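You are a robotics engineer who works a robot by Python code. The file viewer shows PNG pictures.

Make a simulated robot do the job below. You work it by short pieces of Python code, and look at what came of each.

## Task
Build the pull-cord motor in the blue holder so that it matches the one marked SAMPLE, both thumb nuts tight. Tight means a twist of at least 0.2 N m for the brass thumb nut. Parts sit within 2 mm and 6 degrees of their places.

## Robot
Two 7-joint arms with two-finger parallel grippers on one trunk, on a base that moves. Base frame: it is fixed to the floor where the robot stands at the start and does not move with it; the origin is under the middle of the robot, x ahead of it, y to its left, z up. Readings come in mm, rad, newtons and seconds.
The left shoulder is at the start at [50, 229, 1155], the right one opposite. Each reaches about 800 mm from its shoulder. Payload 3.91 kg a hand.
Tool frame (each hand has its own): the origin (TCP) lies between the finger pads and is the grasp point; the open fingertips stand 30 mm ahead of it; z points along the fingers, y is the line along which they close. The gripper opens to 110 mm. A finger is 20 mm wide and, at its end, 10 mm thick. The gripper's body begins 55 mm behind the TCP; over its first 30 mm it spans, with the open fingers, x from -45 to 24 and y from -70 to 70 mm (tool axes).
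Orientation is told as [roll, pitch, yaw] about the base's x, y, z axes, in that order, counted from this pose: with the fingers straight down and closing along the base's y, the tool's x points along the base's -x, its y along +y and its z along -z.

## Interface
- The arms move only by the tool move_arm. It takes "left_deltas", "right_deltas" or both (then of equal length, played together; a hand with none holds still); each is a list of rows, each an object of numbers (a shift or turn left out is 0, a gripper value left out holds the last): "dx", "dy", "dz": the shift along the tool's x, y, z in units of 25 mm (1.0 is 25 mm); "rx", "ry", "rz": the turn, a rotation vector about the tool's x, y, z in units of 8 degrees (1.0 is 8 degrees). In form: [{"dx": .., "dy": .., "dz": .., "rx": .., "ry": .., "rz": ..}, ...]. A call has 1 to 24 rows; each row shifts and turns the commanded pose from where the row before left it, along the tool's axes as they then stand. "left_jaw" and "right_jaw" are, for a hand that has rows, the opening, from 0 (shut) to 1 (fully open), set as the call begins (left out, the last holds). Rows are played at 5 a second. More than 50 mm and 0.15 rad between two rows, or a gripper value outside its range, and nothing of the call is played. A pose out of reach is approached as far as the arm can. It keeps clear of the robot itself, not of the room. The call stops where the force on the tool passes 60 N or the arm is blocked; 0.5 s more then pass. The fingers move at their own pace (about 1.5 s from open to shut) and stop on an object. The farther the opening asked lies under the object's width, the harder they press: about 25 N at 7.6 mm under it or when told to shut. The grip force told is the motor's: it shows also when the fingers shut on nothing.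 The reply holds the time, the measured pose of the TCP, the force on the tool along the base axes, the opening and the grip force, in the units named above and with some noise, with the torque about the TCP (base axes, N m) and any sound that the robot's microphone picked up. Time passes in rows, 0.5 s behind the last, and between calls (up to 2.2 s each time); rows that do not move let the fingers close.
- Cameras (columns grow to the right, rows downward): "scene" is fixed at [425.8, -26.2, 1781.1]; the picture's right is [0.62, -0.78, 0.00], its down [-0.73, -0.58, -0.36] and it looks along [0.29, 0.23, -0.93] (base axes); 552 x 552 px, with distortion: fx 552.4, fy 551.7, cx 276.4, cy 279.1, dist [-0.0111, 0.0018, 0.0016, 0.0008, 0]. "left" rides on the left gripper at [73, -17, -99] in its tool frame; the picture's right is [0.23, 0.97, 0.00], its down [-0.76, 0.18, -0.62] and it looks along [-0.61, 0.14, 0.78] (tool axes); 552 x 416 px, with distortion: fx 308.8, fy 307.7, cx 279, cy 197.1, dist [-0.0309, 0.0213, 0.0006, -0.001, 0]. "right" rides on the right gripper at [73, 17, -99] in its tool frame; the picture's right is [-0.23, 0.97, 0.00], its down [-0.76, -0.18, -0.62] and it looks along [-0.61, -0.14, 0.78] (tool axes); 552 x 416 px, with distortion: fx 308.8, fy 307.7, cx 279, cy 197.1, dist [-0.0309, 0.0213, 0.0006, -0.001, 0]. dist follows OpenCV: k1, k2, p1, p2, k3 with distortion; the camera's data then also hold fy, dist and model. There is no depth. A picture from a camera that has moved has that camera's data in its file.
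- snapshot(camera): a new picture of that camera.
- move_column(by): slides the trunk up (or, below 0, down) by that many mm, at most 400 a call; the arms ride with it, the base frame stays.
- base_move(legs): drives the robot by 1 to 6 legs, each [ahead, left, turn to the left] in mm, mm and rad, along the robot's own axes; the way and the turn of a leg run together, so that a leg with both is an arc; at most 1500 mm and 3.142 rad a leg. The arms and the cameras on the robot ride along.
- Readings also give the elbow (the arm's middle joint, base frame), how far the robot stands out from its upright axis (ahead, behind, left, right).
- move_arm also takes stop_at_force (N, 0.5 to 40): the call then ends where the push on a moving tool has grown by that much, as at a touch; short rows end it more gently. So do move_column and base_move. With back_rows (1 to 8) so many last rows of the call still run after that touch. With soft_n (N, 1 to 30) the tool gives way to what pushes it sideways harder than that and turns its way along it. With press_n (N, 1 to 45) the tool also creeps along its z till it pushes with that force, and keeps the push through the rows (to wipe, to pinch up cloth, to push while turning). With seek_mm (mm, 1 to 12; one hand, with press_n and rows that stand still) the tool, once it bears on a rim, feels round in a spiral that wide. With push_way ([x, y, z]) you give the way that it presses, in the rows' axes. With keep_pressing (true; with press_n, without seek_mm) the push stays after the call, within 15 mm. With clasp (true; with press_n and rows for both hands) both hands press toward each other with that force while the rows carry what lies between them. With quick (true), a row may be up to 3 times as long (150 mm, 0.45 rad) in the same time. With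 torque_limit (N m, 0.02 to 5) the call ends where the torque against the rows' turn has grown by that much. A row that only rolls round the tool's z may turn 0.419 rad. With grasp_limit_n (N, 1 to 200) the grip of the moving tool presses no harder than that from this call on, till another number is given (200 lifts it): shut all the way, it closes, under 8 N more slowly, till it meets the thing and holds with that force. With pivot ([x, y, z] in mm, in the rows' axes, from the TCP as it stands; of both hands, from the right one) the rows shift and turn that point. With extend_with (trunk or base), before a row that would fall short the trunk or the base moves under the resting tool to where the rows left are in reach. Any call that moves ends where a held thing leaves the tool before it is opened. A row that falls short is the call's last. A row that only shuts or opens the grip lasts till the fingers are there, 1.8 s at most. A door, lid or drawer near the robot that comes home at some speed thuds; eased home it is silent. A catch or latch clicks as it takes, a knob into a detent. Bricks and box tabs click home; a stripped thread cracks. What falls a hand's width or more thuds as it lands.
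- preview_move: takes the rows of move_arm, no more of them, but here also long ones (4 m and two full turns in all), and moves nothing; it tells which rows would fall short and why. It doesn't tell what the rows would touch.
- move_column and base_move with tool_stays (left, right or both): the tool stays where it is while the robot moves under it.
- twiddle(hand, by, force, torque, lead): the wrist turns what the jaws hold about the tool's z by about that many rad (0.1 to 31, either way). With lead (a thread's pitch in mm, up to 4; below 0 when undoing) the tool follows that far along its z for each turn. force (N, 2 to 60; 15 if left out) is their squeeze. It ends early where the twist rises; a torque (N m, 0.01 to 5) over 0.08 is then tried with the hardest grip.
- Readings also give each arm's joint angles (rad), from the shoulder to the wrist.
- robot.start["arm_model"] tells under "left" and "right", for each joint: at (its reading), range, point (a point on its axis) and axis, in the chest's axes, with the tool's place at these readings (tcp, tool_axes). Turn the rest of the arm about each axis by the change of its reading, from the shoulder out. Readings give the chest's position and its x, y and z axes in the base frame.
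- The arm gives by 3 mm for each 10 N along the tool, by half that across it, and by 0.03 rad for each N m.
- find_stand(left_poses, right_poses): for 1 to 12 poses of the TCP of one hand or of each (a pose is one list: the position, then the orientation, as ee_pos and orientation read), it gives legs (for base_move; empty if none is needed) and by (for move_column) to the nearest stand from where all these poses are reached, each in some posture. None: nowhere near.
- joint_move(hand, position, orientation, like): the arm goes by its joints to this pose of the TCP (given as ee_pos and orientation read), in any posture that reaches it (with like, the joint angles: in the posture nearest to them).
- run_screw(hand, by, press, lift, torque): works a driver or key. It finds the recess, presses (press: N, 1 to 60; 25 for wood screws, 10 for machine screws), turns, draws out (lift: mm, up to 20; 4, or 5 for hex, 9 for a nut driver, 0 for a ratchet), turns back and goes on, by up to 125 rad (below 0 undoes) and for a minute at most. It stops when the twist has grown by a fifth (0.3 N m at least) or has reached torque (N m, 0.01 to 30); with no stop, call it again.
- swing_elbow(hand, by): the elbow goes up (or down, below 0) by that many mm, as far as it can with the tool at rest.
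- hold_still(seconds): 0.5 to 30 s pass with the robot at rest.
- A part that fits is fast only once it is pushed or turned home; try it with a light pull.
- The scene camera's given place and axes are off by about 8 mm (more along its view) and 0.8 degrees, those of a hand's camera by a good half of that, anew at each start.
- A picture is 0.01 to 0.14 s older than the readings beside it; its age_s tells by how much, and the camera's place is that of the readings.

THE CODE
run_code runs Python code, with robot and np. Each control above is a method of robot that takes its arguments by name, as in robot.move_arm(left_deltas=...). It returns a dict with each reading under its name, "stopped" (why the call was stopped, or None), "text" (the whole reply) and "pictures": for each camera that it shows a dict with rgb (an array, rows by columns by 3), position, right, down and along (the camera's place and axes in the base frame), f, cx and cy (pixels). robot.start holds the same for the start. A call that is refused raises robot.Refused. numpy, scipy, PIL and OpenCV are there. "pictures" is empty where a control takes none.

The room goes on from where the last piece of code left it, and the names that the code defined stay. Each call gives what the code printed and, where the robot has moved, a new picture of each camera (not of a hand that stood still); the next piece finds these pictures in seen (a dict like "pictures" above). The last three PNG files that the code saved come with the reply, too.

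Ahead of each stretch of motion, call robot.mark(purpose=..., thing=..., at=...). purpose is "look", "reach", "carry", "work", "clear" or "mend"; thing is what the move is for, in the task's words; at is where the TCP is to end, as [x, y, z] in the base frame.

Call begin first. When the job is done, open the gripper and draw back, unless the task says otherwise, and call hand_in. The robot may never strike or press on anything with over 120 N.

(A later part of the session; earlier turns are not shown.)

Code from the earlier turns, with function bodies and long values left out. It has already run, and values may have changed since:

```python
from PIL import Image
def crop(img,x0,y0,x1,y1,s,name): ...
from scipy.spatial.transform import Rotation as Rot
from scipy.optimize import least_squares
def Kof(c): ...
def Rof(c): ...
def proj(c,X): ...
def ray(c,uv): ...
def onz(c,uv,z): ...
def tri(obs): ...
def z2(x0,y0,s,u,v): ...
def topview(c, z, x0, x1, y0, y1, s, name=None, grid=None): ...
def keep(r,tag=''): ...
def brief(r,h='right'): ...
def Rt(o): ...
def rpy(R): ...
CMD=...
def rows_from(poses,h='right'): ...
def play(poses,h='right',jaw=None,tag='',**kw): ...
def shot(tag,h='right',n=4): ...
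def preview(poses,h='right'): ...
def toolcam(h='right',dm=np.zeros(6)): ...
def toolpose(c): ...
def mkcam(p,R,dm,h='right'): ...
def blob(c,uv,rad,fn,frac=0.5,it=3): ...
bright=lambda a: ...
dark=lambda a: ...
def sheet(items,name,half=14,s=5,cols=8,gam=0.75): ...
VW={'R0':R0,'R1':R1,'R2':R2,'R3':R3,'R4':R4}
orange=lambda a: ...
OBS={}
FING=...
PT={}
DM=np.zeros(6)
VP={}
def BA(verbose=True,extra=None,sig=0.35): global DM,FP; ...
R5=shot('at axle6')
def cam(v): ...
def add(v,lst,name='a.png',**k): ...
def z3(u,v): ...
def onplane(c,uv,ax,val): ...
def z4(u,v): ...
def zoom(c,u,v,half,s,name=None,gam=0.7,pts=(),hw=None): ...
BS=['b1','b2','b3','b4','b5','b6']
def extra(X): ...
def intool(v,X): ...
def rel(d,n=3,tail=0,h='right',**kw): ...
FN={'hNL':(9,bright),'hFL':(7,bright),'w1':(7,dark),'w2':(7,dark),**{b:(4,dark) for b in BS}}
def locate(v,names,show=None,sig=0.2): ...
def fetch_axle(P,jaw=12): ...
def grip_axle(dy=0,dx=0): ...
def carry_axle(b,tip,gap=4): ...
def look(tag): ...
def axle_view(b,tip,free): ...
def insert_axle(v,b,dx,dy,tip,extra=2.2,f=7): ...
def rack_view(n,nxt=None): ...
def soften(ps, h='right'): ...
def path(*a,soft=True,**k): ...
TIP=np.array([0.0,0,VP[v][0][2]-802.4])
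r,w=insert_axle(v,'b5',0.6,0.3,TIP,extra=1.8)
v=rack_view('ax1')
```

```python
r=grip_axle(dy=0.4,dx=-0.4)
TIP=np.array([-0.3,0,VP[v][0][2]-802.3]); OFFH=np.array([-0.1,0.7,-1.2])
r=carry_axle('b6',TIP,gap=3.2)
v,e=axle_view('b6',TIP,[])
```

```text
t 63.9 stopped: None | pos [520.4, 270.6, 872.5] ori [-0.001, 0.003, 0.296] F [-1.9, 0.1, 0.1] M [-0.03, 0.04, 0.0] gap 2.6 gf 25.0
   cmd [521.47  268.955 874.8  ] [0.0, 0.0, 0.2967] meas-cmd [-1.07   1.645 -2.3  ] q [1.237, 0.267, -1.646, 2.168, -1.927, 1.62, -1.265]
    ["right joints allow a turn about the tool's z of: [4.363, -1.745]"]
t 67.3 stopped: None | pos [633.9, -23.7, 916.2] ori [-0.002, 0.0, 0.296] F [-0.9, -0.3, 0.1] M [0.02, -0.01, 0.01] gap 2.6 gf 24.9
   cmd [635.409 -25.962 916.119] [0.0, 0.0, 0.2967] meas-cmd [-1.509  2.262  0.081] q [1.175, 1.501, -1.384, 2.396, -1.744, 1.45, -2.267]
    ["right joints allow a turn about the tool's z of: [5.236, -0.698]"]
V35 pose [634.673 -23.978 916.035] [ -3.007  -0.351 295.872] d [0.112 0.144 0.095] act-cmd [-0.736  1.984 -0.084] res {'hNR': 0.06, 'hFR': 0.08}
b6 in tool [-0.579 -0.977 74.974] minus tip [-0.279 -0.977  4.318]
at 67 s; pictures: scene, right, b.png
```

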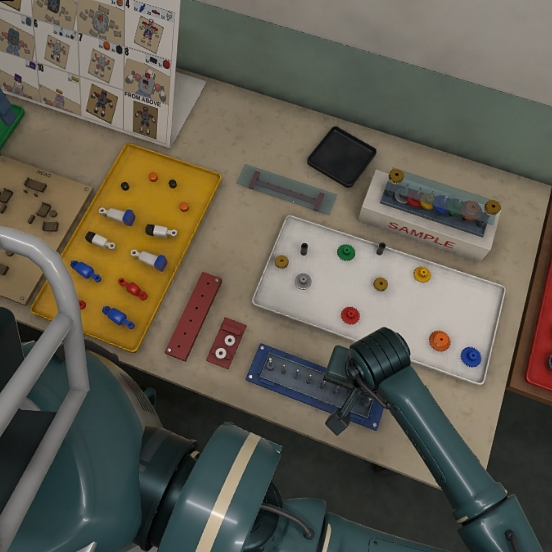

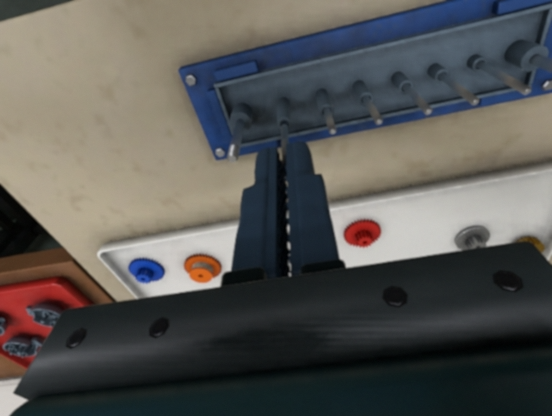

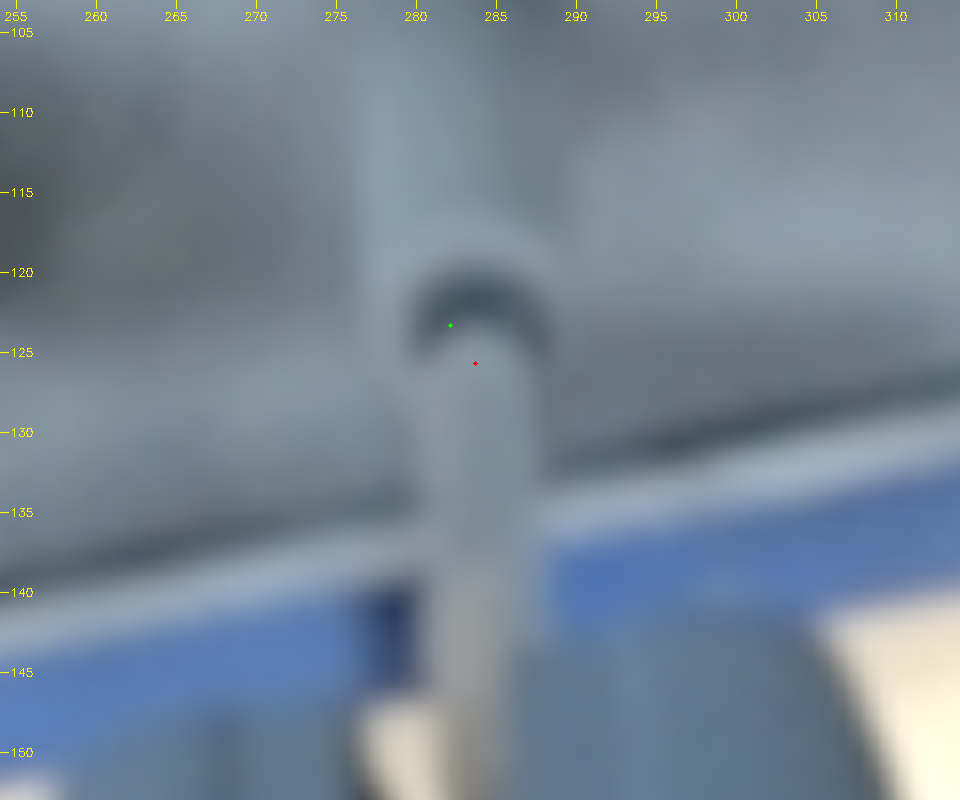

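```python
r=play(rel([0,0.3,2.3],2,tail=1),tag='align')
v,e=axle_view('b6',TIP,[])
```

```text
t 68.0 stopped: None | pos [634.8, -24.9, 912.8] ori [-0.002, 0.0, 0.296] F [-0.3, 0.1, 0.3] M [-0.03, 0.0, 0.0] gap 2.6 gf 24.6
   cmd [635.322 -25.675 913.819] [0.0, 0.0, 0.2967] meas-cmd [-0.522  0.775 -1.019] q [1.169, 1.504, -1.388, 2.398, -1.749, 1.445, -2.267]
    ["right joints allow a turn about the tool's z of: [5.236, -0.698]"]
V36 pose [634.36  -24.664 913.392] [ -2.799  -0.686 296.867] d [-0.364 -0.199  0.391] act-cmd [-0.962  1.011 -0.427] res {'hNR': 0.13, 'hFR': 0.14}
b6 in tool [-1.055 -0.436 72.33 ] minus tip [-0.755 -0.436  1.674]
at 68 s; pictures: scene, b.png
```

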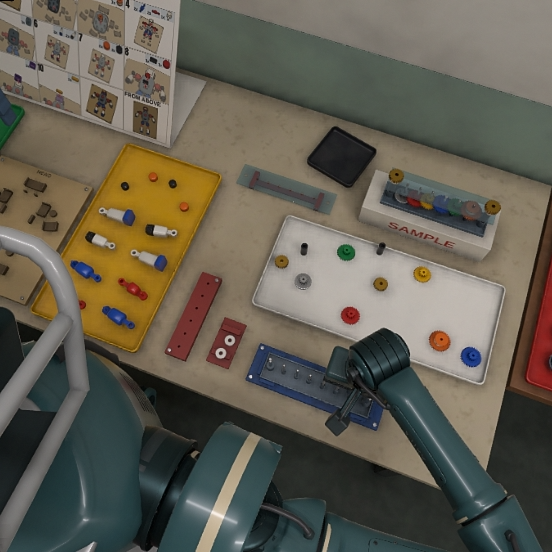

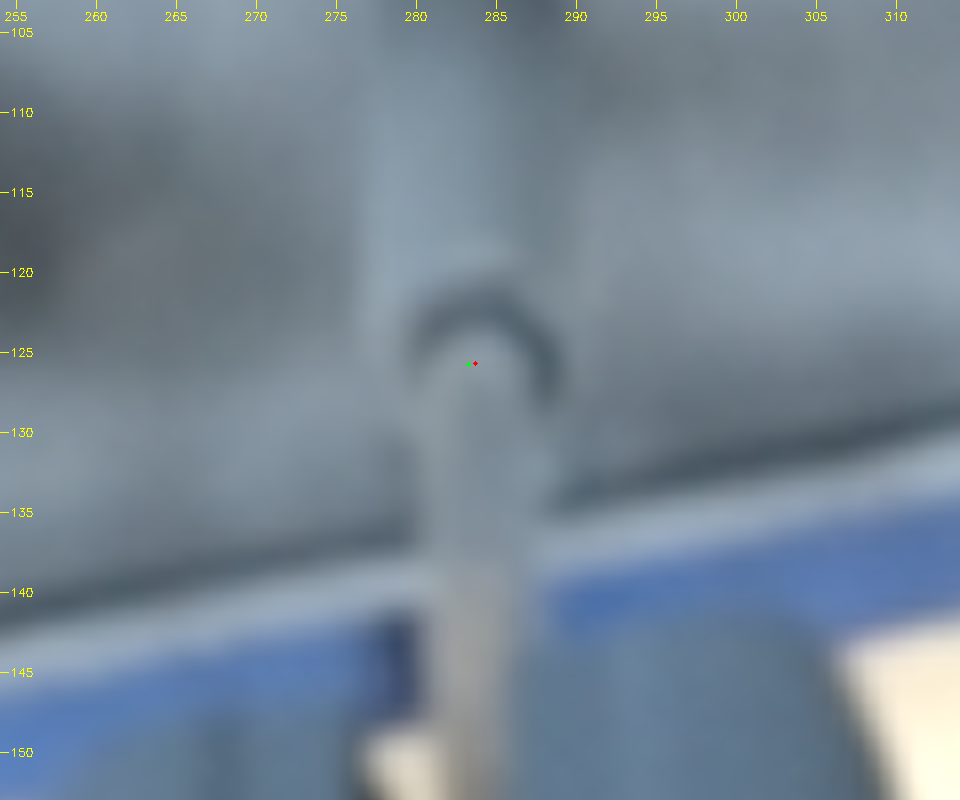

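```python
r,w=insert_axle(v,'b6',-0.1,0.2,TIP,extra=1.5)
```

```text
t 71.8 stopped: stopped in row 15 (right hand): the force on the tool changed by as much as was asked; the commanded pose now lies on the row's line, as far along as the tool got | pos [634.2, -23.5, 880.8] ori [-0.002, 0.0, 0.296] F [-0.8, -0.1, 0.2] M [-0.02, -0.01, 0.01] gap 2.6 gf 25.0
   cmd [635.359 -25.455 878.283] [0.0, 0.0, 0.2967] meas-cmd [-1.159  1.955  2.517] q [1.093, 1.475, -1.438, 2.365, -1.852, 1.368, -2.253]
    ["right joints allow a turn about the tool's z of: [5.236, -0.698]", "stopped in row 15 (right hand): the force on the tool changed by as much as was asked; the commanded pose now lies on the row's line, as far along as the tool got"]
V37 pose [634.316 -23.768 880.944] [ -1.976  -0.268 296.971] d [-0.067 -0.246  0.872] act-cmd [-1.042  1.687  2.662] res {'hNR': 0.09, 'hFR': 0.14}
tip z 810.2888793522828 b6 in tool [-0.872 -1.429 39.883]
at 72 s; pictures: scene, right, b.png
```

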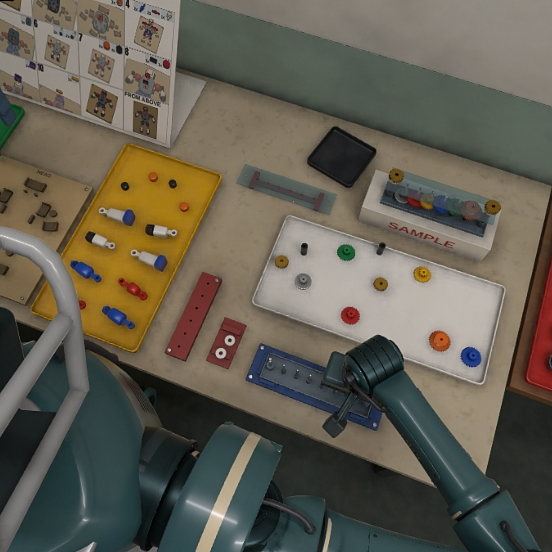

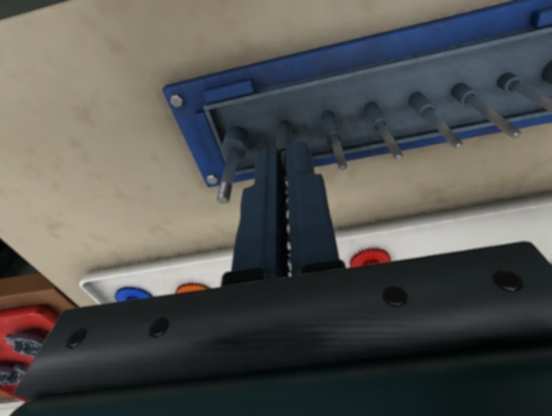

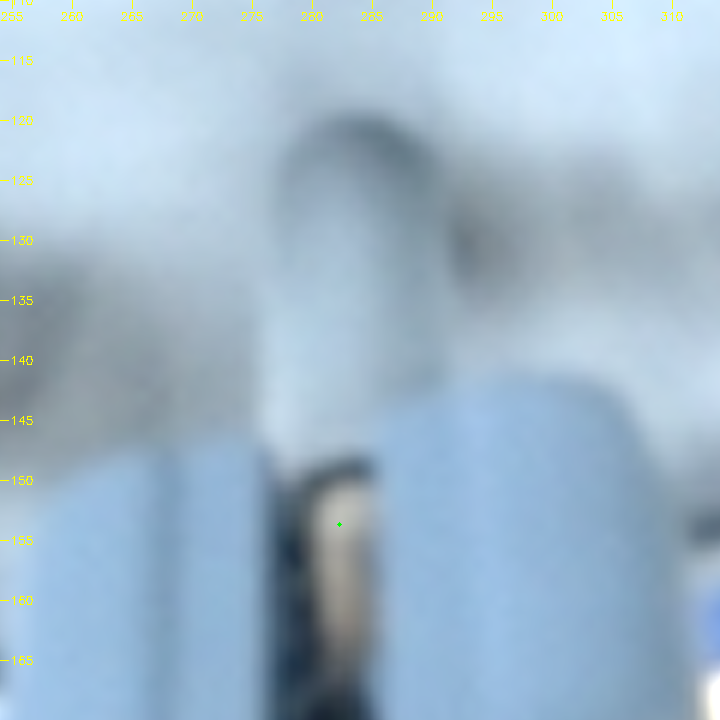

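```python
guess={'red':(760,60,816),'green':(857,141,816),'yellow':(910,2,816),'orange':(821,-94,822),'blue':(832,-152,816),'sp1':(805,203,835),'sp2':(896,89,835)}
items=[]
for n,g in guess.items():
    k=0
    for v in ['R0','R1','R2','R3','R4','R7','V28','V32','V35','R12']:
        uv=proj(cam(v),g)[0]
        if 5<uv[0]<547 and 5<uv[1]<305-(uv[0]-60)*0.13 and k<5:
            items.append((VW[v],uv,f'{n} {v} {uv[0]:.0f},{uv[1]:.0f}')); k+=1
sheet(items,'a.png',half=20,s=4,cols=7)
zoom(R5,135,258,30,10,'b.png',hw=60,gam=1)
```

```text
at 72 s; pictures: a.png, b.png
```

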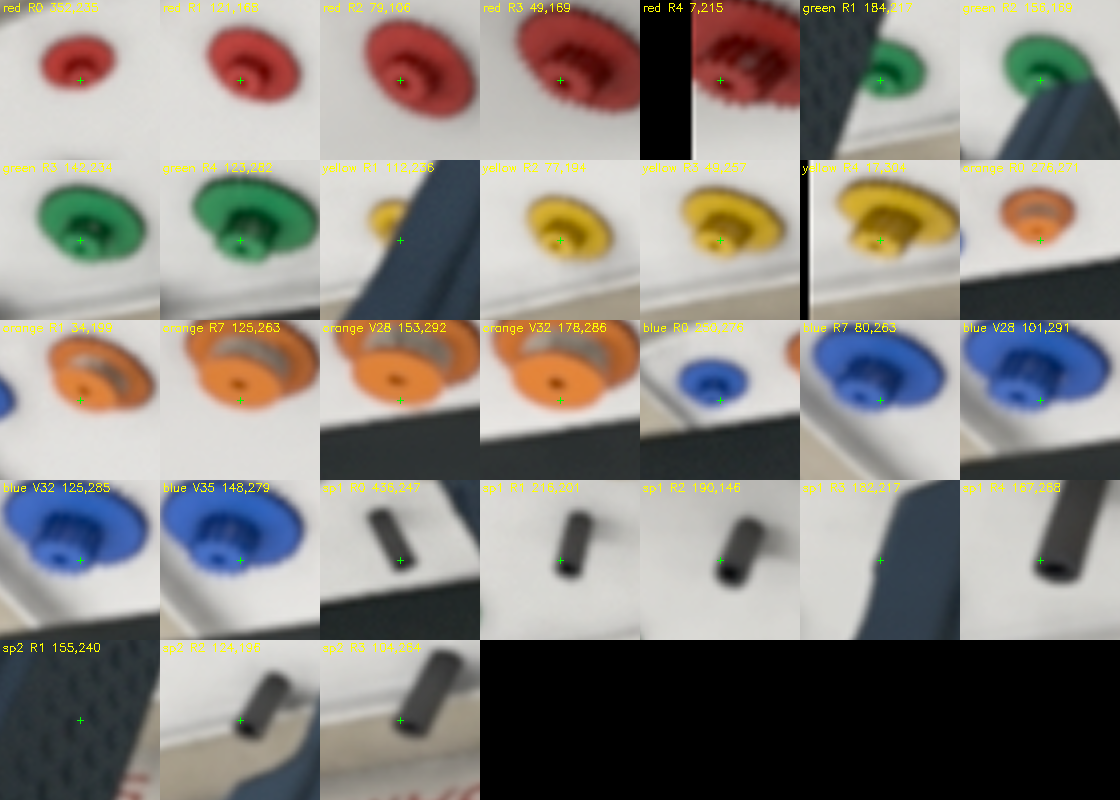

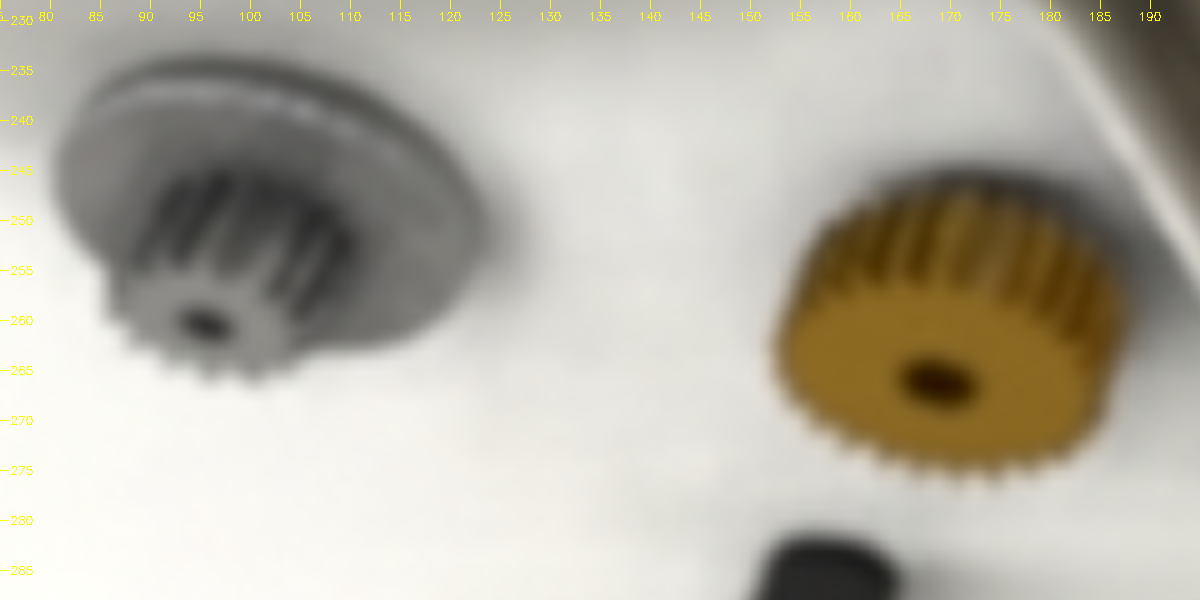

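```python
offs={('red','R1'):(0,0),('red','R2'):(-0.3,0),('red','R3'):(-0.5,0),('red','R4'):(-1,0),('green','R3'):(0.8,0.8),('green','R4'):(1,1.3),('green','R1'):(0,0),('yellow','R2'):(-0.3,1.2),('yellow','R3'):(-0.5,1.2),('yellow','R4'):(-1,1.7),
('orange','R1'):(1,-2.4),('orange','R7'):(-0.3,-4),('orange','V28'):(-0.5,-5),('orange','V32'):(-1,-4.3),('orange','R0'):(0,-1.2),('blue','R7'):(-5,-0.5),('blue','V28'):(-6,-0.5),('blue','V32'):(-6,-0.5),('blue','V35'):(-6,-0.5),
('sp1','R0'):(0.5,1),('sp1','R1'):(2.3,2.6),('sp1','R2'):(3,3.7),('sp1','R4'):(4.3,2.7),('sp2','R2'):(2.3,2.8),('sp2','R3'):(2.8,1.7)}
items=[]
for (n,v),o in offs.items():
    uv=proj(cam(v),guess[n])[0]+o
    q=blob(VW[v],uv,2,dark) if (n,v) not in [('sp1','R0'),('green','R1')] else uv
    OBS[(n,v)]=q; items.append((VW[v],q,n+v))
sheet(items,'a.png',half=10,s=6,cols=9)
for n in guess: print(n,*tri([(cam(v),OBS[(m,v)]) for m,v in OBS if m==n]))
```

```text
red [761.503  60.456 816.148] [array([-0. , -0.1]), array([-0.,  0.]), array([ 0.1, -0. ]), array([0. , 0.1])]
green [853.376 143.66  821.768] [array([-0.1, -0.9]), array([-0.6, -0.1]), array([0.4, 0.8])]
yellow [913.233  -1.138 816.165] [array([-0.,  0.]), array([0.2, 0. ]), array([-0.1, -0. ])]
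orange [821.391 -96.27  816.285] [array([-0.2,  0. ]), array([0.2, 0.1]), array([0.4, 0.2]), array([ 0. , -0.5]), array([-0.2,  0.1])]
blue [ 830.742 -157.038  816.615] [array([0., 0.]), array([0.2, 0.4]), array([-0.3, -0.2]), array([ 0.1, -0.3])]
sp1 [811.028 205.29  832.839] [array([0.1, 0.1]), array([-0.2,  0.1]), array([ 0.2, -0. ]), array([ 0. , -0.2])]
sp2 [901.397  90.123 833.652] [array([0.1, 0. ]), array([-0.1, -0. ])]
at 72 s; pictures: a.png
```

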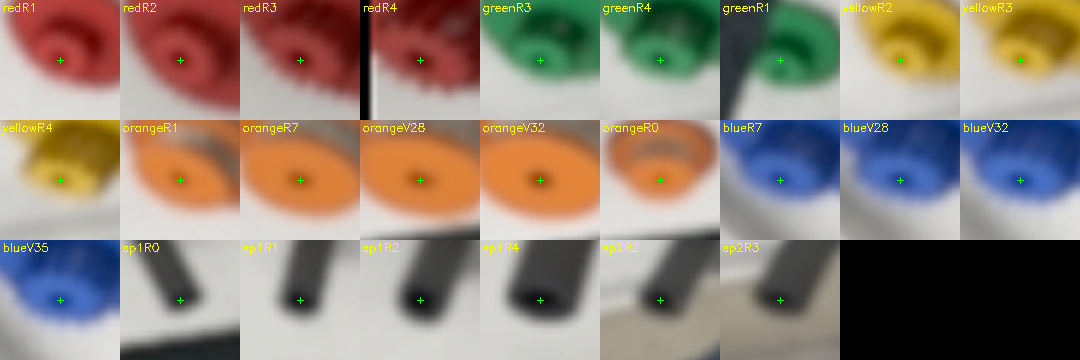

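```python
del OBS[('green','R1')]
for n in guess: PT[n]=tri([(cam(v),OBS[(m,v)]) for m,v in OBS if m==n])[0]
PT['green']=onz(cam('R4'),OBS[('green','R4')],816.2); print(PT['green'],onz(cam('R3'),OBS[('green','R3')],816.2))
def circ(C,r,n=48,R=None):
    a=np.linspace(0,2*np.pi,n,endpoint=False); q=np.stack([r*np.cos(a),r*np.sin(a),0*a],1)
    return np.array(C,float)+(q if R is None else q@R.T)
def fitrz(v,n,pts):
    c=cam(v); C=PT[n]
    f=lambda x:[np.linalg.norm(onz(c,p,x[1])[:2]-C[:2])-x[0] for p in pts]
    s=least_squares(f,[15,808]); return s.x,s.fun
print('grey top',fitrz('R5','grey',[(80.7,245),(95,236.3),(110,239.5),(123.5,251),(118,260.5),(108,263.3),(84,252.5)]))
for p in [(95,233.7),(105,235.3)]: print('grey wheel bottom',[ (z,round(np.linalg.norm(onz(cam('R5'),p,z)[:2]-PT['grey'][:2]),2)) for z in (802,803,804,805)])
for p in [(99.5,266.5),(86,260),(96,266)]: print('pinion r',np.linalg.norm(onz(cam('R5'),p,816.2)[:2]-PT['grey'][:2]))
for p in [(171,276),(152.5,263),(185,269)]: print('nut r',np.linalg.norm(onz(cam('R5'),p,815.3)[:2]-PT['nut1'][:2]))
ims=[]
for v,n,rs in [('V35','red',(17,7)),('R4','green',(17.5,7)),('R4','yellow',(16.5,7)),('V35','blue',(18,7)),('V35','orange',(19,11.5)),('V35','grey',(16,7))]:
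    c=cam(v);C=PT[n];uv=proj(c,C-[0,0,6])[0]
    pts=[tuple(p) for p in proj(c,circ(C,rs[1],16))]+[(*p,(255,0,255)) for p in proj(c,circ(C-[0,0,10],rs[0],24))]
    ims.append(zoom(VW[v],uv[0],uv[1],20,8,pts=pts,hw=25,gam=1))
Image.fromarray(np.vstack([np.hstack(ims[:3]),np.hstack(ims[3:])])).save('a.png')
crop(VW['V32']['rgb'],130,20,552,190,2.8,'b.png')
```

```text
[861.53  140.195 816.2  ] [861.044 140.32  816.2  ]
grey top (array([ 16.215, 805.277]), array([-0.434, -0.529, -0.023,  0.989, -0.307,  0.636, -0.332]))
grey wheel bottom [(802, np.float64(15.26)), (803, np.float64(16.23)), (804, np.float64(17.25)), (805, np.float64(18.3))]
grey wheel bottom [(802, np.float64(14.65)), (803, np.float64(15.91)), (804, np.float64(17.18)), (805, np.float64(18.45))]
pinion r 7.358019002288353
pinion r 7.2729740670953404
pinion r 7.061413777358135
nut r 12.512629270824085
nut r 12.712388392138497
nut r 12.665718800446092
at 72 s; pictures: a.png, b.png
```

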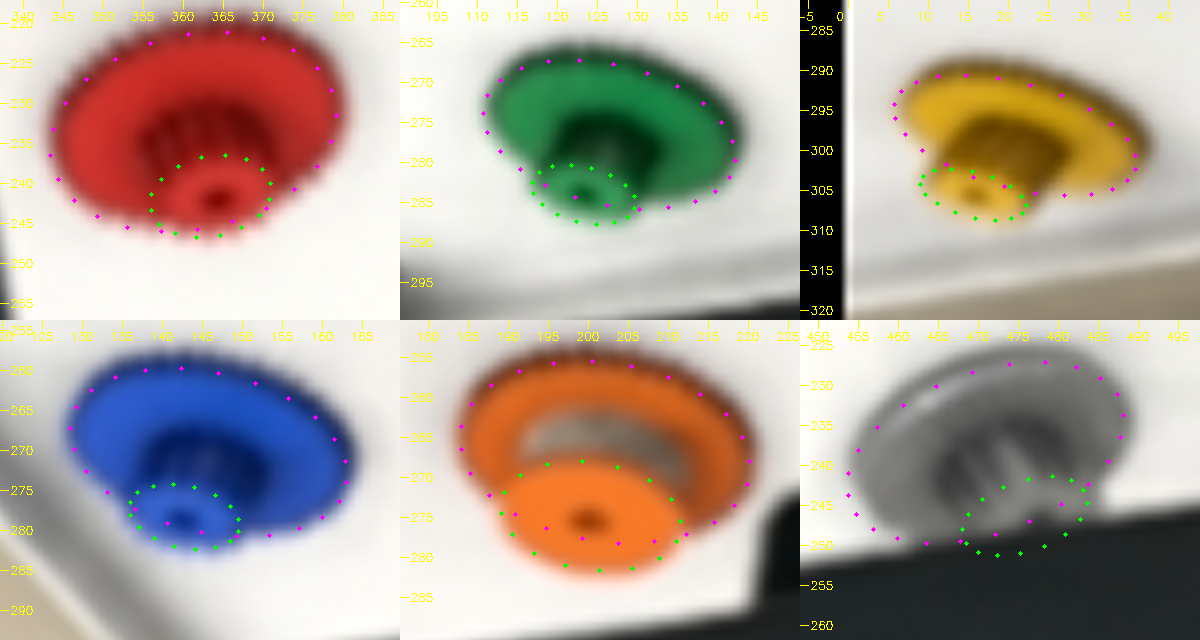

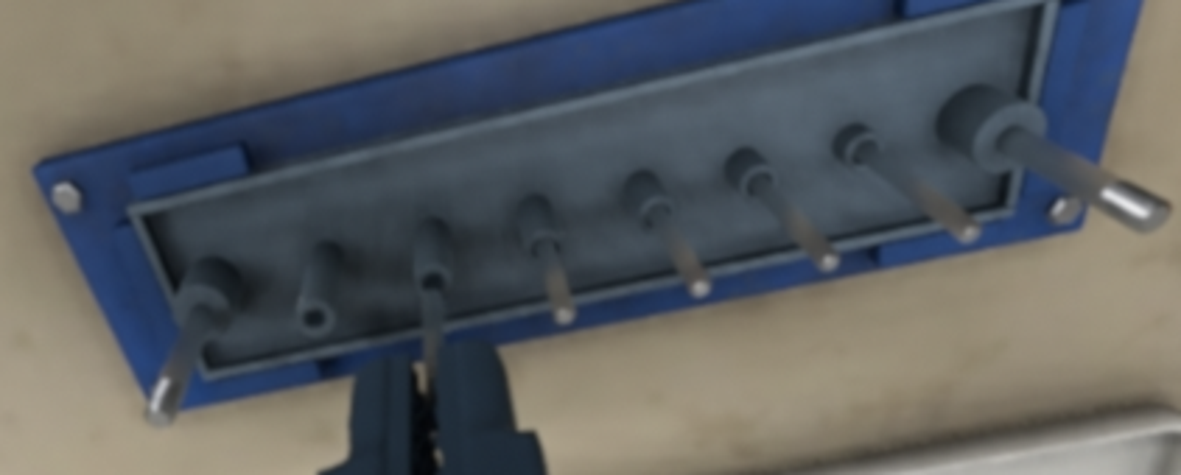

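```python
d_=PT['b6'][:2]-PT['b1'][:2]; TH2=np.arctan2(d_[1],d_[0]); print(np.degrees(TH2))
RG=Rt([0,0,TH2])
p,R=CMD['right']
robot.mark(purpose='clear',thing='axle',at=[float(p[0]),float(p[1]),925])
r=play([(p,R)],jaw=12,tag='release')
g=PT['grey']
robot.mark(purpose='reach',thing='grey gear',at=[float(g[0]),float(g[1]),838])
ps=path([[p[0],p[1],945],[g[0],g[1]-1,945],[g[0],g[1]-1,895]],RG,blend=40,rot_span=(0.13,0.95),wmax=0.145)
print(len(ps))
r=play(ps[:4],tag='up') if False else None
r=play(ps,tag='to grey')
v=look('over grey')
crop(VW[v]['rgb'],0,0,552,310,2.2,'a.png')
```

```text
-73.13309098419585
t 72.3 stopped: None | pos [634.2, -23.5, 880.7] ori [-0.002, 0.0, 0.296] F [0.8, -0.1, 0.1] M [0.0, 0.01, 0.0] gap 11.6 gf 0.1
   cmd [635.359 -25.455 881.644] [0.0, 0.0, 0.2967] meas-cmd [-1.159  1.955 -0.944] q [1.093, 1.475, -1.438, 2.365, -1.852, 1.368, -2.253]
    ["right joints allow a turn about the tool's z of: [5.236, -0.698]"]
18
t 76.1 stopped: None | pos [760.5, 171.8, 893.4] ori [-0.002, 0.0, -1.278] F [0.3, -1.1, -0.7] M [-0.03, -0.01, -0.02] gap 11.6 gf 0.0
   cmd [761.648 169.126 895.   ] [0.0, 0.0, -1.2764] meas-cmd [-1.148  2.674 -1.6  ] q [1.241, 0.677, -1.361, 1.74, -1.822, 1.611, -0.565]
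    ["right joints allow a turn about the tool's z of: [3.665, -2.443]"]
at 76 s; pictures: scene, right, a.png
```

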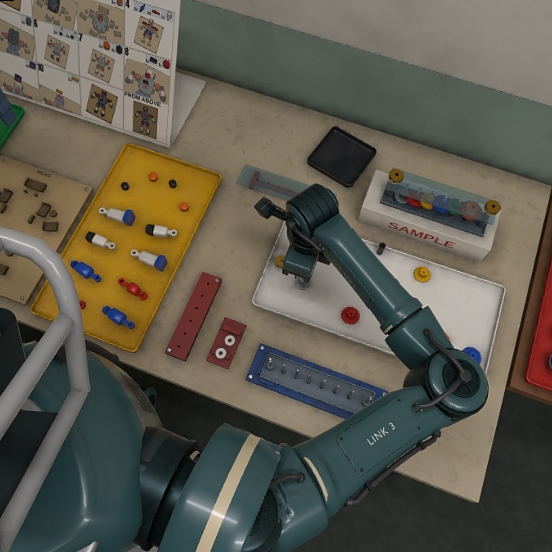

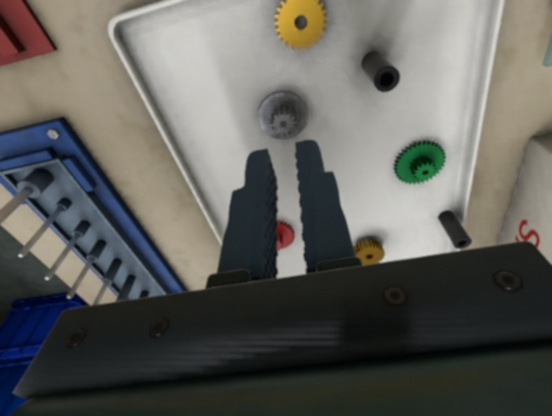

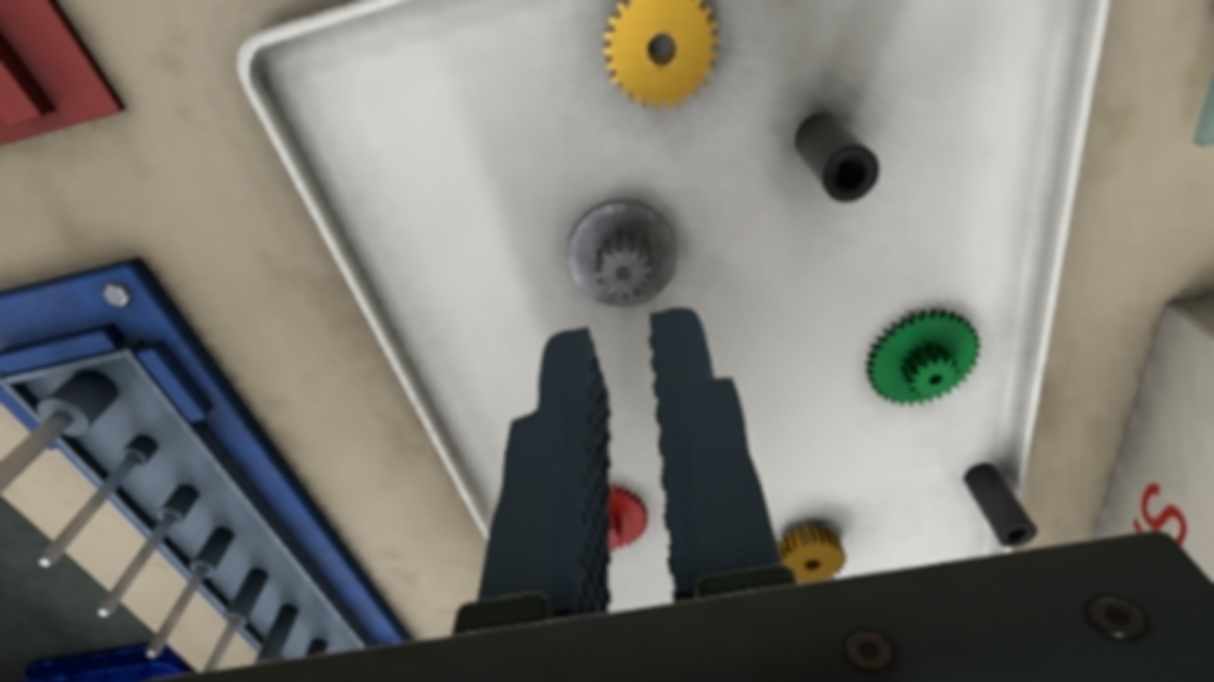

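```python
VG=v
add(VG,[('grey',(282.5,123.5),3,dark),('nut1',(300,21.5),9,lambda a:-(a[...,0]-a[...,2])),('green',(424.7,172),3,dark),('nut2',(369,256),3,dark),('sp1',(385.7,78),7,dark),('sp2',(461,243),3,dark),('hFL',(53,134),7,bright),('a1',(20.3,255.5),3,bright),('a2',(47,278),3,bright),('a3',(68.5,297),3,bright)],'a.png')
AS=['a%d'%i for i in range(1,7)]
items=[]
for i,vs in enumerate([['V21','V24','V26','V28','V29','V32','V35'],['V24','V26','V28','V29','V32','V35','V37'],['V28','V29','V32','V35','V37'],['V32','V33','V35','V36','V37'],['V35','V36','V37']]):
    X=np.r_[PT[BS[i]][:2],863]
    for vv in vs:
        uv=proj(cam(vv),X)[0]; q=blob(VW[vv],uv,3,bright,frac=0.6)
        if q is not None: items.append((VW[vv],[q,uv],AS[i]+vv)); OBS[(AS[i],vv)]=q
sheet(items,'b.png',half=10,s=6,cols=9)
```

```text
at 76 s; pictures: a.png, b.png
```

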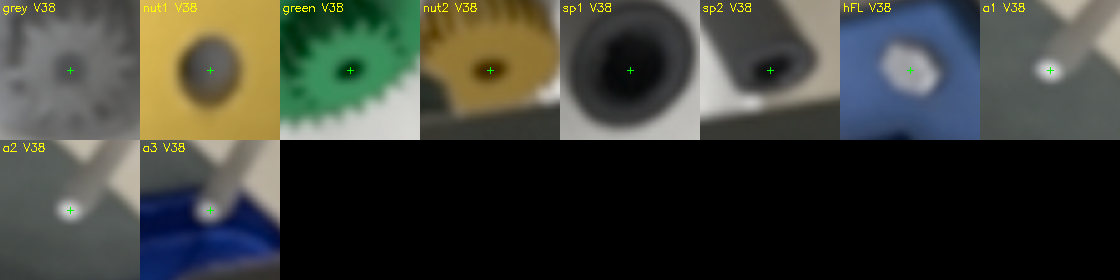

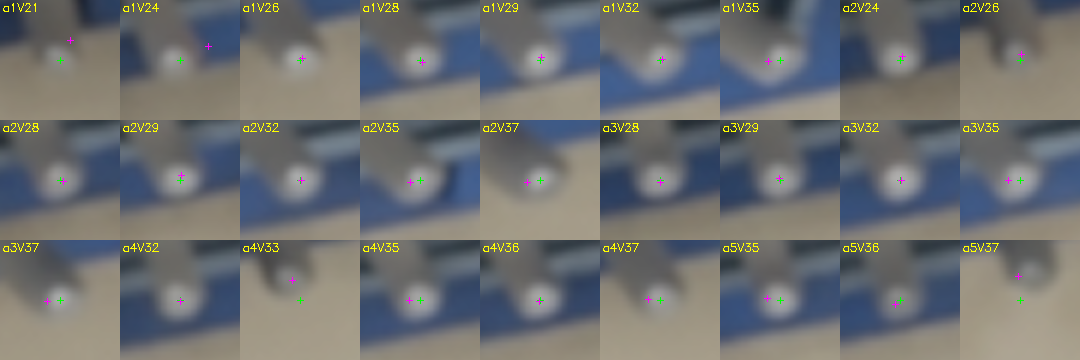

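```python
for k in [('a1','V21'),('a1','V24'),('a4','V33'),('a5','V37')]: OBS.pop(k,None)
import time; t0=time.time()
def extra(X):
    B=np.array([X[n] for n in BS]); d=B[5,:2]-B[0,:2]; d/=np.linalg.norm(d); nrm=np.array([-d[1],d[0]])
    z=B[:,2]; k=np.arange(6); zf=np.polyval(np.polyfit(k,z,1),k)
    hs=np.array([X[n][2] for n in('hNL','hFL','hNR','hFR')]); gs=np.array([X[n][2] for n in('grey','red','yellow','blue','green','orange')])
    return np.r_[((B[1:5,:2]-B[0,:2])@nrm)/0.1,(z-zf)/0.2,(hs-hs.mean())/0.2,(gs-gs.mean())/0.2]
from scipy.sparse import lil_matrix
def BA(verbose=True,sig=0.3,skip=()):
    global DM,FP
    O={k:q for k,q in OBS.items() if k[0] not in skip}
    cnt={}
    for n,v in O: cnt[n]=cnt.get(n,0)+1
    ns=[n for n in cnt if cnt[n]>=2]; O={k:q for k,q in O.items() if k[0] in ns}
    vs=sorted({v for n,v in O}); base={v:toolpose(VW[v]) for v in vs}
    for n in ns:
        if n not in PT: PT[n]=tri([(cam(v),O[(m,v)]) for m,v in O if m==n])[0]
    ix={n:i for i,n in enumerate(ns)}; iv={v:i for i,v in enumerate(vs)}
    keys=list(O); ni=np.array([ix[k[0]] for k in keys]); vi=np.array([iv[k[1]] for k in keys]); UV=np.array([O[k] for k in keys])
    BP=np.array([base[v][0] for v in vs]); BR=np.array([base[v][1] for v in vs]); sp=np.array([1.0 if v in('R0','R1') else 0.6 for v in vs])
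    x0=np.r_[DM,0.8,9.4,30,np.zeros(6*len(vs)),np.concatenate([PT[n] for n in ns])]
    FU=np.array([f[3] for f in FING])
    def unpack(x): return x[:6],x[6:9],x[9:9+6*len(vs)].reshape(-1,6),x[9+6*len(vs):].reshape(-1,3)
    def res(x,det=False):
        dm,fp,dv,X=unpack(x); tc=toolcam('right',dm)
        Rv=Rot.from_rotvec(dv[:,3:]).as_matrix()@BR
        Xt=np.einsum('ki,kij->kj',X[ni]-(BP+dv[:,:3])[vi],Rv[vi])
        e=proj(tc,Xt)-UV
        ef=proj(tc,[[sx*fp[1],sg*(g/2+fp[0]),fp[2]] for g,sg,sx,uv in FING])-FU
        if det: return e,ef
        return np.r_[dm[:3]/3.5,dm[3:]/0.006,(fp[0]-0.9),(fp[1]-10)/0.7,(fp[2]-30)/0.7,ef.ravel()/0.5,(dv[:,:3]/sp[:,None]).ravel(),dv[:,3:].ravel()/0.001,e.ravel()/sig,extra({n:X[ix[n]] for n in ns})]
    s=least_squares(res,x0,loss='soft_l1',f_scale=2,x_scale='jac',max_nfev=25)
    dm,fp,dv,X=unpack(s.x); DM=dm; FP=fp
    sd=np.sqrt(np.diag(np.linalg.pinv(s.jac.T@s.jac))); _,_,_,SX=unpack(sd)
    for i,n in enumerate(ns): PT[n]=X[i]
    for i,v in enumerate(vs): VP[v]=(BP[i]+dv[i,:3],Rot.from_rotvec(dv[i,3:]).as_matrix()@BR[i])
    e,ef=res(s.x,True)
    print('mount',dm[:3],np.degrees(dm[3:]),'sd',sd[:3],np.degrees(sd[3:6]),'finger',fp,'rms',np.sqrt((e**2).mean()),np.sqrt((ef**2).mean()),'pose rms',np.sqrt((dv**2).mean(0))*[1,1,1,1e3,1e3,1e3])
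    print('big',[(k,np.round(q,1).tolist()) for k,q in zip(keys,e) if np.linalg.norm(q)>0.9])
    if verbose:
        for i,n in enumerate(ns): print(n,X[i],SX[i])
BA(); print(time.time()-t0)
tc=toolcam('right',DM)
print('grey in tool',intool(VG,PT['grey']),'act-cmd',VP[VG][0]-CMD['right'][0])
```

```text
mount [ 6.395 -2.269  0.206] [-0.165 -0.288  0.111] sd [0.369 0.175 0.825] [0.047 0.086 0.06 ] finger [ 0.835  9.39  29.996] rms 0.1323982723633442 0.44512033312118543 pose rms [0.417 0.422 0.378 0.291 0.231 0.409]
big [(('hFR', 'R1'), [0.8, -0.8])]
rackfar [660.428 297.997 814.295] [0.432 0.283 0.97 ]
hFL [611.381 150.856 808.923] [0.338 0.208 0.845]
hNL [557.585 134.845 808.938] [0.339 0.233 0.869]
w1 [557.309 202.536 813.379] [0.355 0.225 0.865]
w2 [586.567 206.419 806.398] [0.36  0.221 0.861]
ax6 [644.723 307.097 857.225] [0.717 0.278 1.41 ]
ax5 [620.473 299.601 855.27 ] [0.92  0.274 2.658]
ax4 [595.316 292.149 856.002] [0.64  0.259 2.494]
nut1 [765.974 225.686 815.642] [0.418 0.29  0.926]
cap1 [742.716 453.671 807.725] [0.945 0.766 1.556]
cap2 [756.013 550.157 807.499] [1.075 1.25  1.659]
cap3 [704.78  580.979 806.481] [1.111 1.946 2.455]
grey [760.901 170.202 816.628] [0.393 0.295 0.905]
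nut2 [843.963  50.578 815.67 ] [0.629 0.706 1.089]
b6 [634.958 -24.463 841.657] [0.425 0.29  0.933]
b5 [627.434   0.601 836.773] [0.39  0.247 0.907]
b4 [620.324  24.067 831.77 ] [0.38  0.241 0.91 ]
b3 [613.106  48.074 826.896] [0.383 0.24  0.932]
b2 [606.423  70.228 821.941] [0.398 0.244 0.982]
b1 [599.453  93.403 817.056] [0.416 0.248 1.066]
hNR [623.135 -85.683 808.961] [0.401 0.34  0.877]
hFR [676.753 -69.722 808.95 ] [0.446 0.326 0.877]
red [760.738  60.737 816.58 ] [0.474 0.464 0.934]
green [860.532 140.467 816.571] [0.546 0.441 0.939]
yellow [912.187  -0.747 816.58 ] [0.764 0.695 0.939]
orange [820.742 -96.03  816.58 ] [0.685 0.474 0.932]
blue [ 830.223 -156.79   816.585] [0.801 0.592 0.938]
sp1 [810.401 205.363 833.242] [0.498 0.354 1.017]
sp2 [900.822  90.168 833.673] [1.105 1.015 1.378]
a1 [599.533  93.346 863.184] [0.334 0.243 0.862]
a2 [606.55   70.14  863.358] [0.336 0.222 0.864]
a3 [613.239  48.324 863.131] [0.345 0.225 0.872]
a4 [620.043  23.978 864.148] [0.574 0.406 1.257]
a5 [656.92   14.534 803.397] [23.409 10.737 47.634]
4.603732585906982
grey in tool [-1.407 -0.683 76.276] act-cmd [-0.324  2.76  -2.1  ]
at 76 s; pictures: none, as the robot has not moved
```

```python
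del PT['a5']
for k in [k for k in OBS if k[0]=='a5']: del OBS[k]
OFFT=np.array([-0.3,1.8,-1.0])
tg=np.r_[PT['grey'][:2],838]-OFFT
r=play(path([tg+[0,0,25],tg],vmax=20),jaw=24,tag='down grey')
v=look('at grey')
FN.update({'green':(3,dark),'red':(3,dark),'yellow':(3,dark),'blue':(3,dark),'orange':(3,dark),'nut2':(4,dark),'sp1':(8,dark),'sp2':(4,dark),'nut1':(10,lambda a:-(a[...,0]-a[...,2]))})
locate(v,['green','sp1','nut1'],show='a.png')
e=intool(v,PT['grey']); print(e)
zoom(VW[v],284,160,45,10,'b.png',pts=[tuple(proj(tc,e)[0]),(*proj(tc,[0,0,e[2]])[0],(255,0,0))])
```

```text
t 77.8 stopped: None | pos [761.0, 169.0, 837.3] ori [-0.002, 0.0, -1.28] F [0.7, -1.1, 0.5] M [-0.01, -0.06, 0.01] gap 23.7 gf 0.0
   cmd [761.201 168.402 839.   ] [0.0, 0.0, -1.2764] meas-cmd [-0.201  0.598 -1.7  ] q [1.154, 0.663, -1.412, 1.686, -1.906, 1.508, -0.59]
    ["right joints allow a turn about the tool's z of: [4.014, -2.443]"]
V39 pose [761.511 169.832 837.101] [   -1.238    -0.386 -1276.88 ] d [ 0.545  0.025 -0.574] act-cmd [ 0.31   1.43  -1.899] res {'green': 0.09, 'sp1': 1.48, 'nut1': 0.29}
[ 0.539 -0.452 20.474]
at 78 s; pictures: scene, right, a.png, b.png
```

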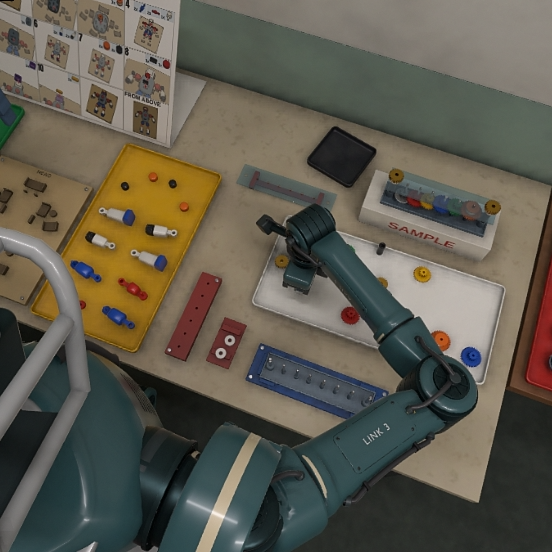

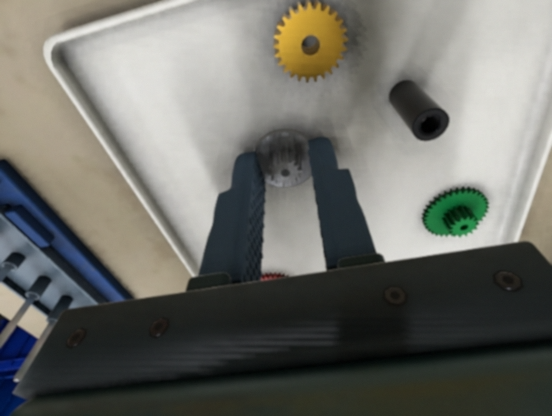

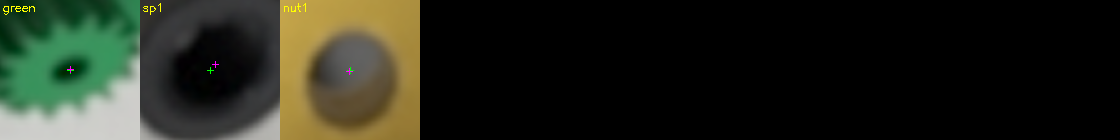

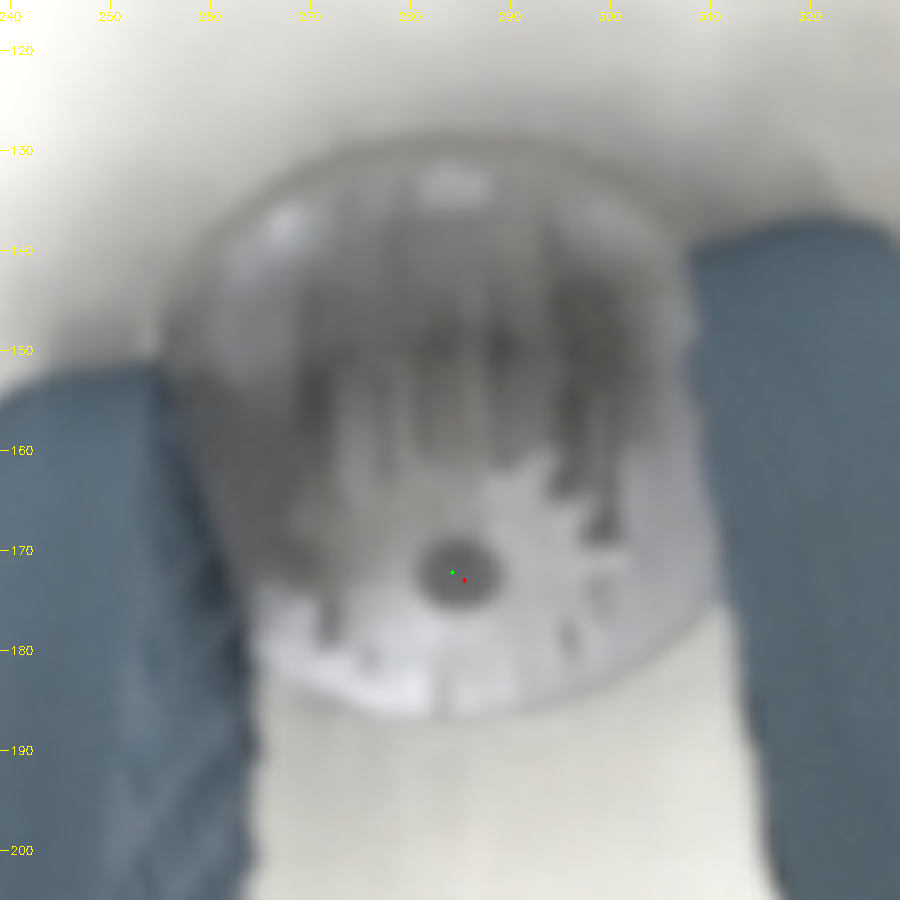

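```python
r=play(rel([0,0,0],1),jaw=0,tag='grip grey')
ZP=VP[v][0][2]
OFFH=np.array([-0.2,1.0,-0.8])
def carry_gear(a,zb,up=40):
    p,R=CMD['right']; tg=np.r_[PT[a][:2],863.2+zb+up]-OFFH
    robot.mark(purpose='carry',thing=GN+' gear',at=[float(tg[0]),float(tg[1]),float(863+zb)])
    return play(path([[p[0],p[1],tg[2]+5],tg],blend=60,vmax=36),tag='carry '+GN)
GN='grey'; ZB=ZP-803.4
r=carry_gear('a1',ZB)
v=look('grey over a1')
for a in AS: FN[a]=(3,bright)
locate(v,['hNL','hFL','w1','w2','red'],show='a.png')
e=intool(v,PT['a1']); print('a1 in tool',e)
zoom(VW[v],284,150,50,10,'b.png',pts=[tuple(proj(tc,e)[0]),(*proj(tc,[0,0,ZP-816.6])[0],(255,0,0))])
```

```text
t 78.3 stopped: None | pos [760.9, 169.2, 837.4] ori [0.0, 0.0, -1.278] F [0.2, 0.2, 1.0] M [0.07, 0.01, 0.0] gap 12.2 gf 25.1
   cmd [761.201 168.402 839.   ] [0.0, 0.0, -1.2764] meas-cmd [-0.301  0.798 -1.6  ] q [1.154, 0.663, -1.412, 1.686, -1.906, 1.508, -0.59]
    ["right joints allow a turn about the tool's z of: [4.014, -2.443]"]
t 80.9 stopped: None | pos [599.6, 94.8, 937.5] ori [0.0, 0.0, -1.28] F [0.2, 0.5, -1.0] M [0.0, 0.01, -0.03] gap 12.2 gf 24.7
   cmd [599.733  92.346 937.701] [0.0, 0.0, -1.2764] meas-cmd [-0.133  2.454 -0.201] q [1.19, 1.023, -1.288, 2.468, -1.728, 1.695, -0.188]
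    ["right joints allow a turn about the tool's z of: [3.142, -2.793]"]
V40 pose [599.022  94.49  937.41 ] [   -1.106    -0.277 -1278.342] d [ 0.216 -0.271 -0.059] act-cmd [-0.711  2.144 -0.291] res {'hNL': 0.12, 'red': 0.14}
a1 in tool [-1.222  0.242 74.226]
at 81 s; pictures: scene, right, a.png, b.png
```

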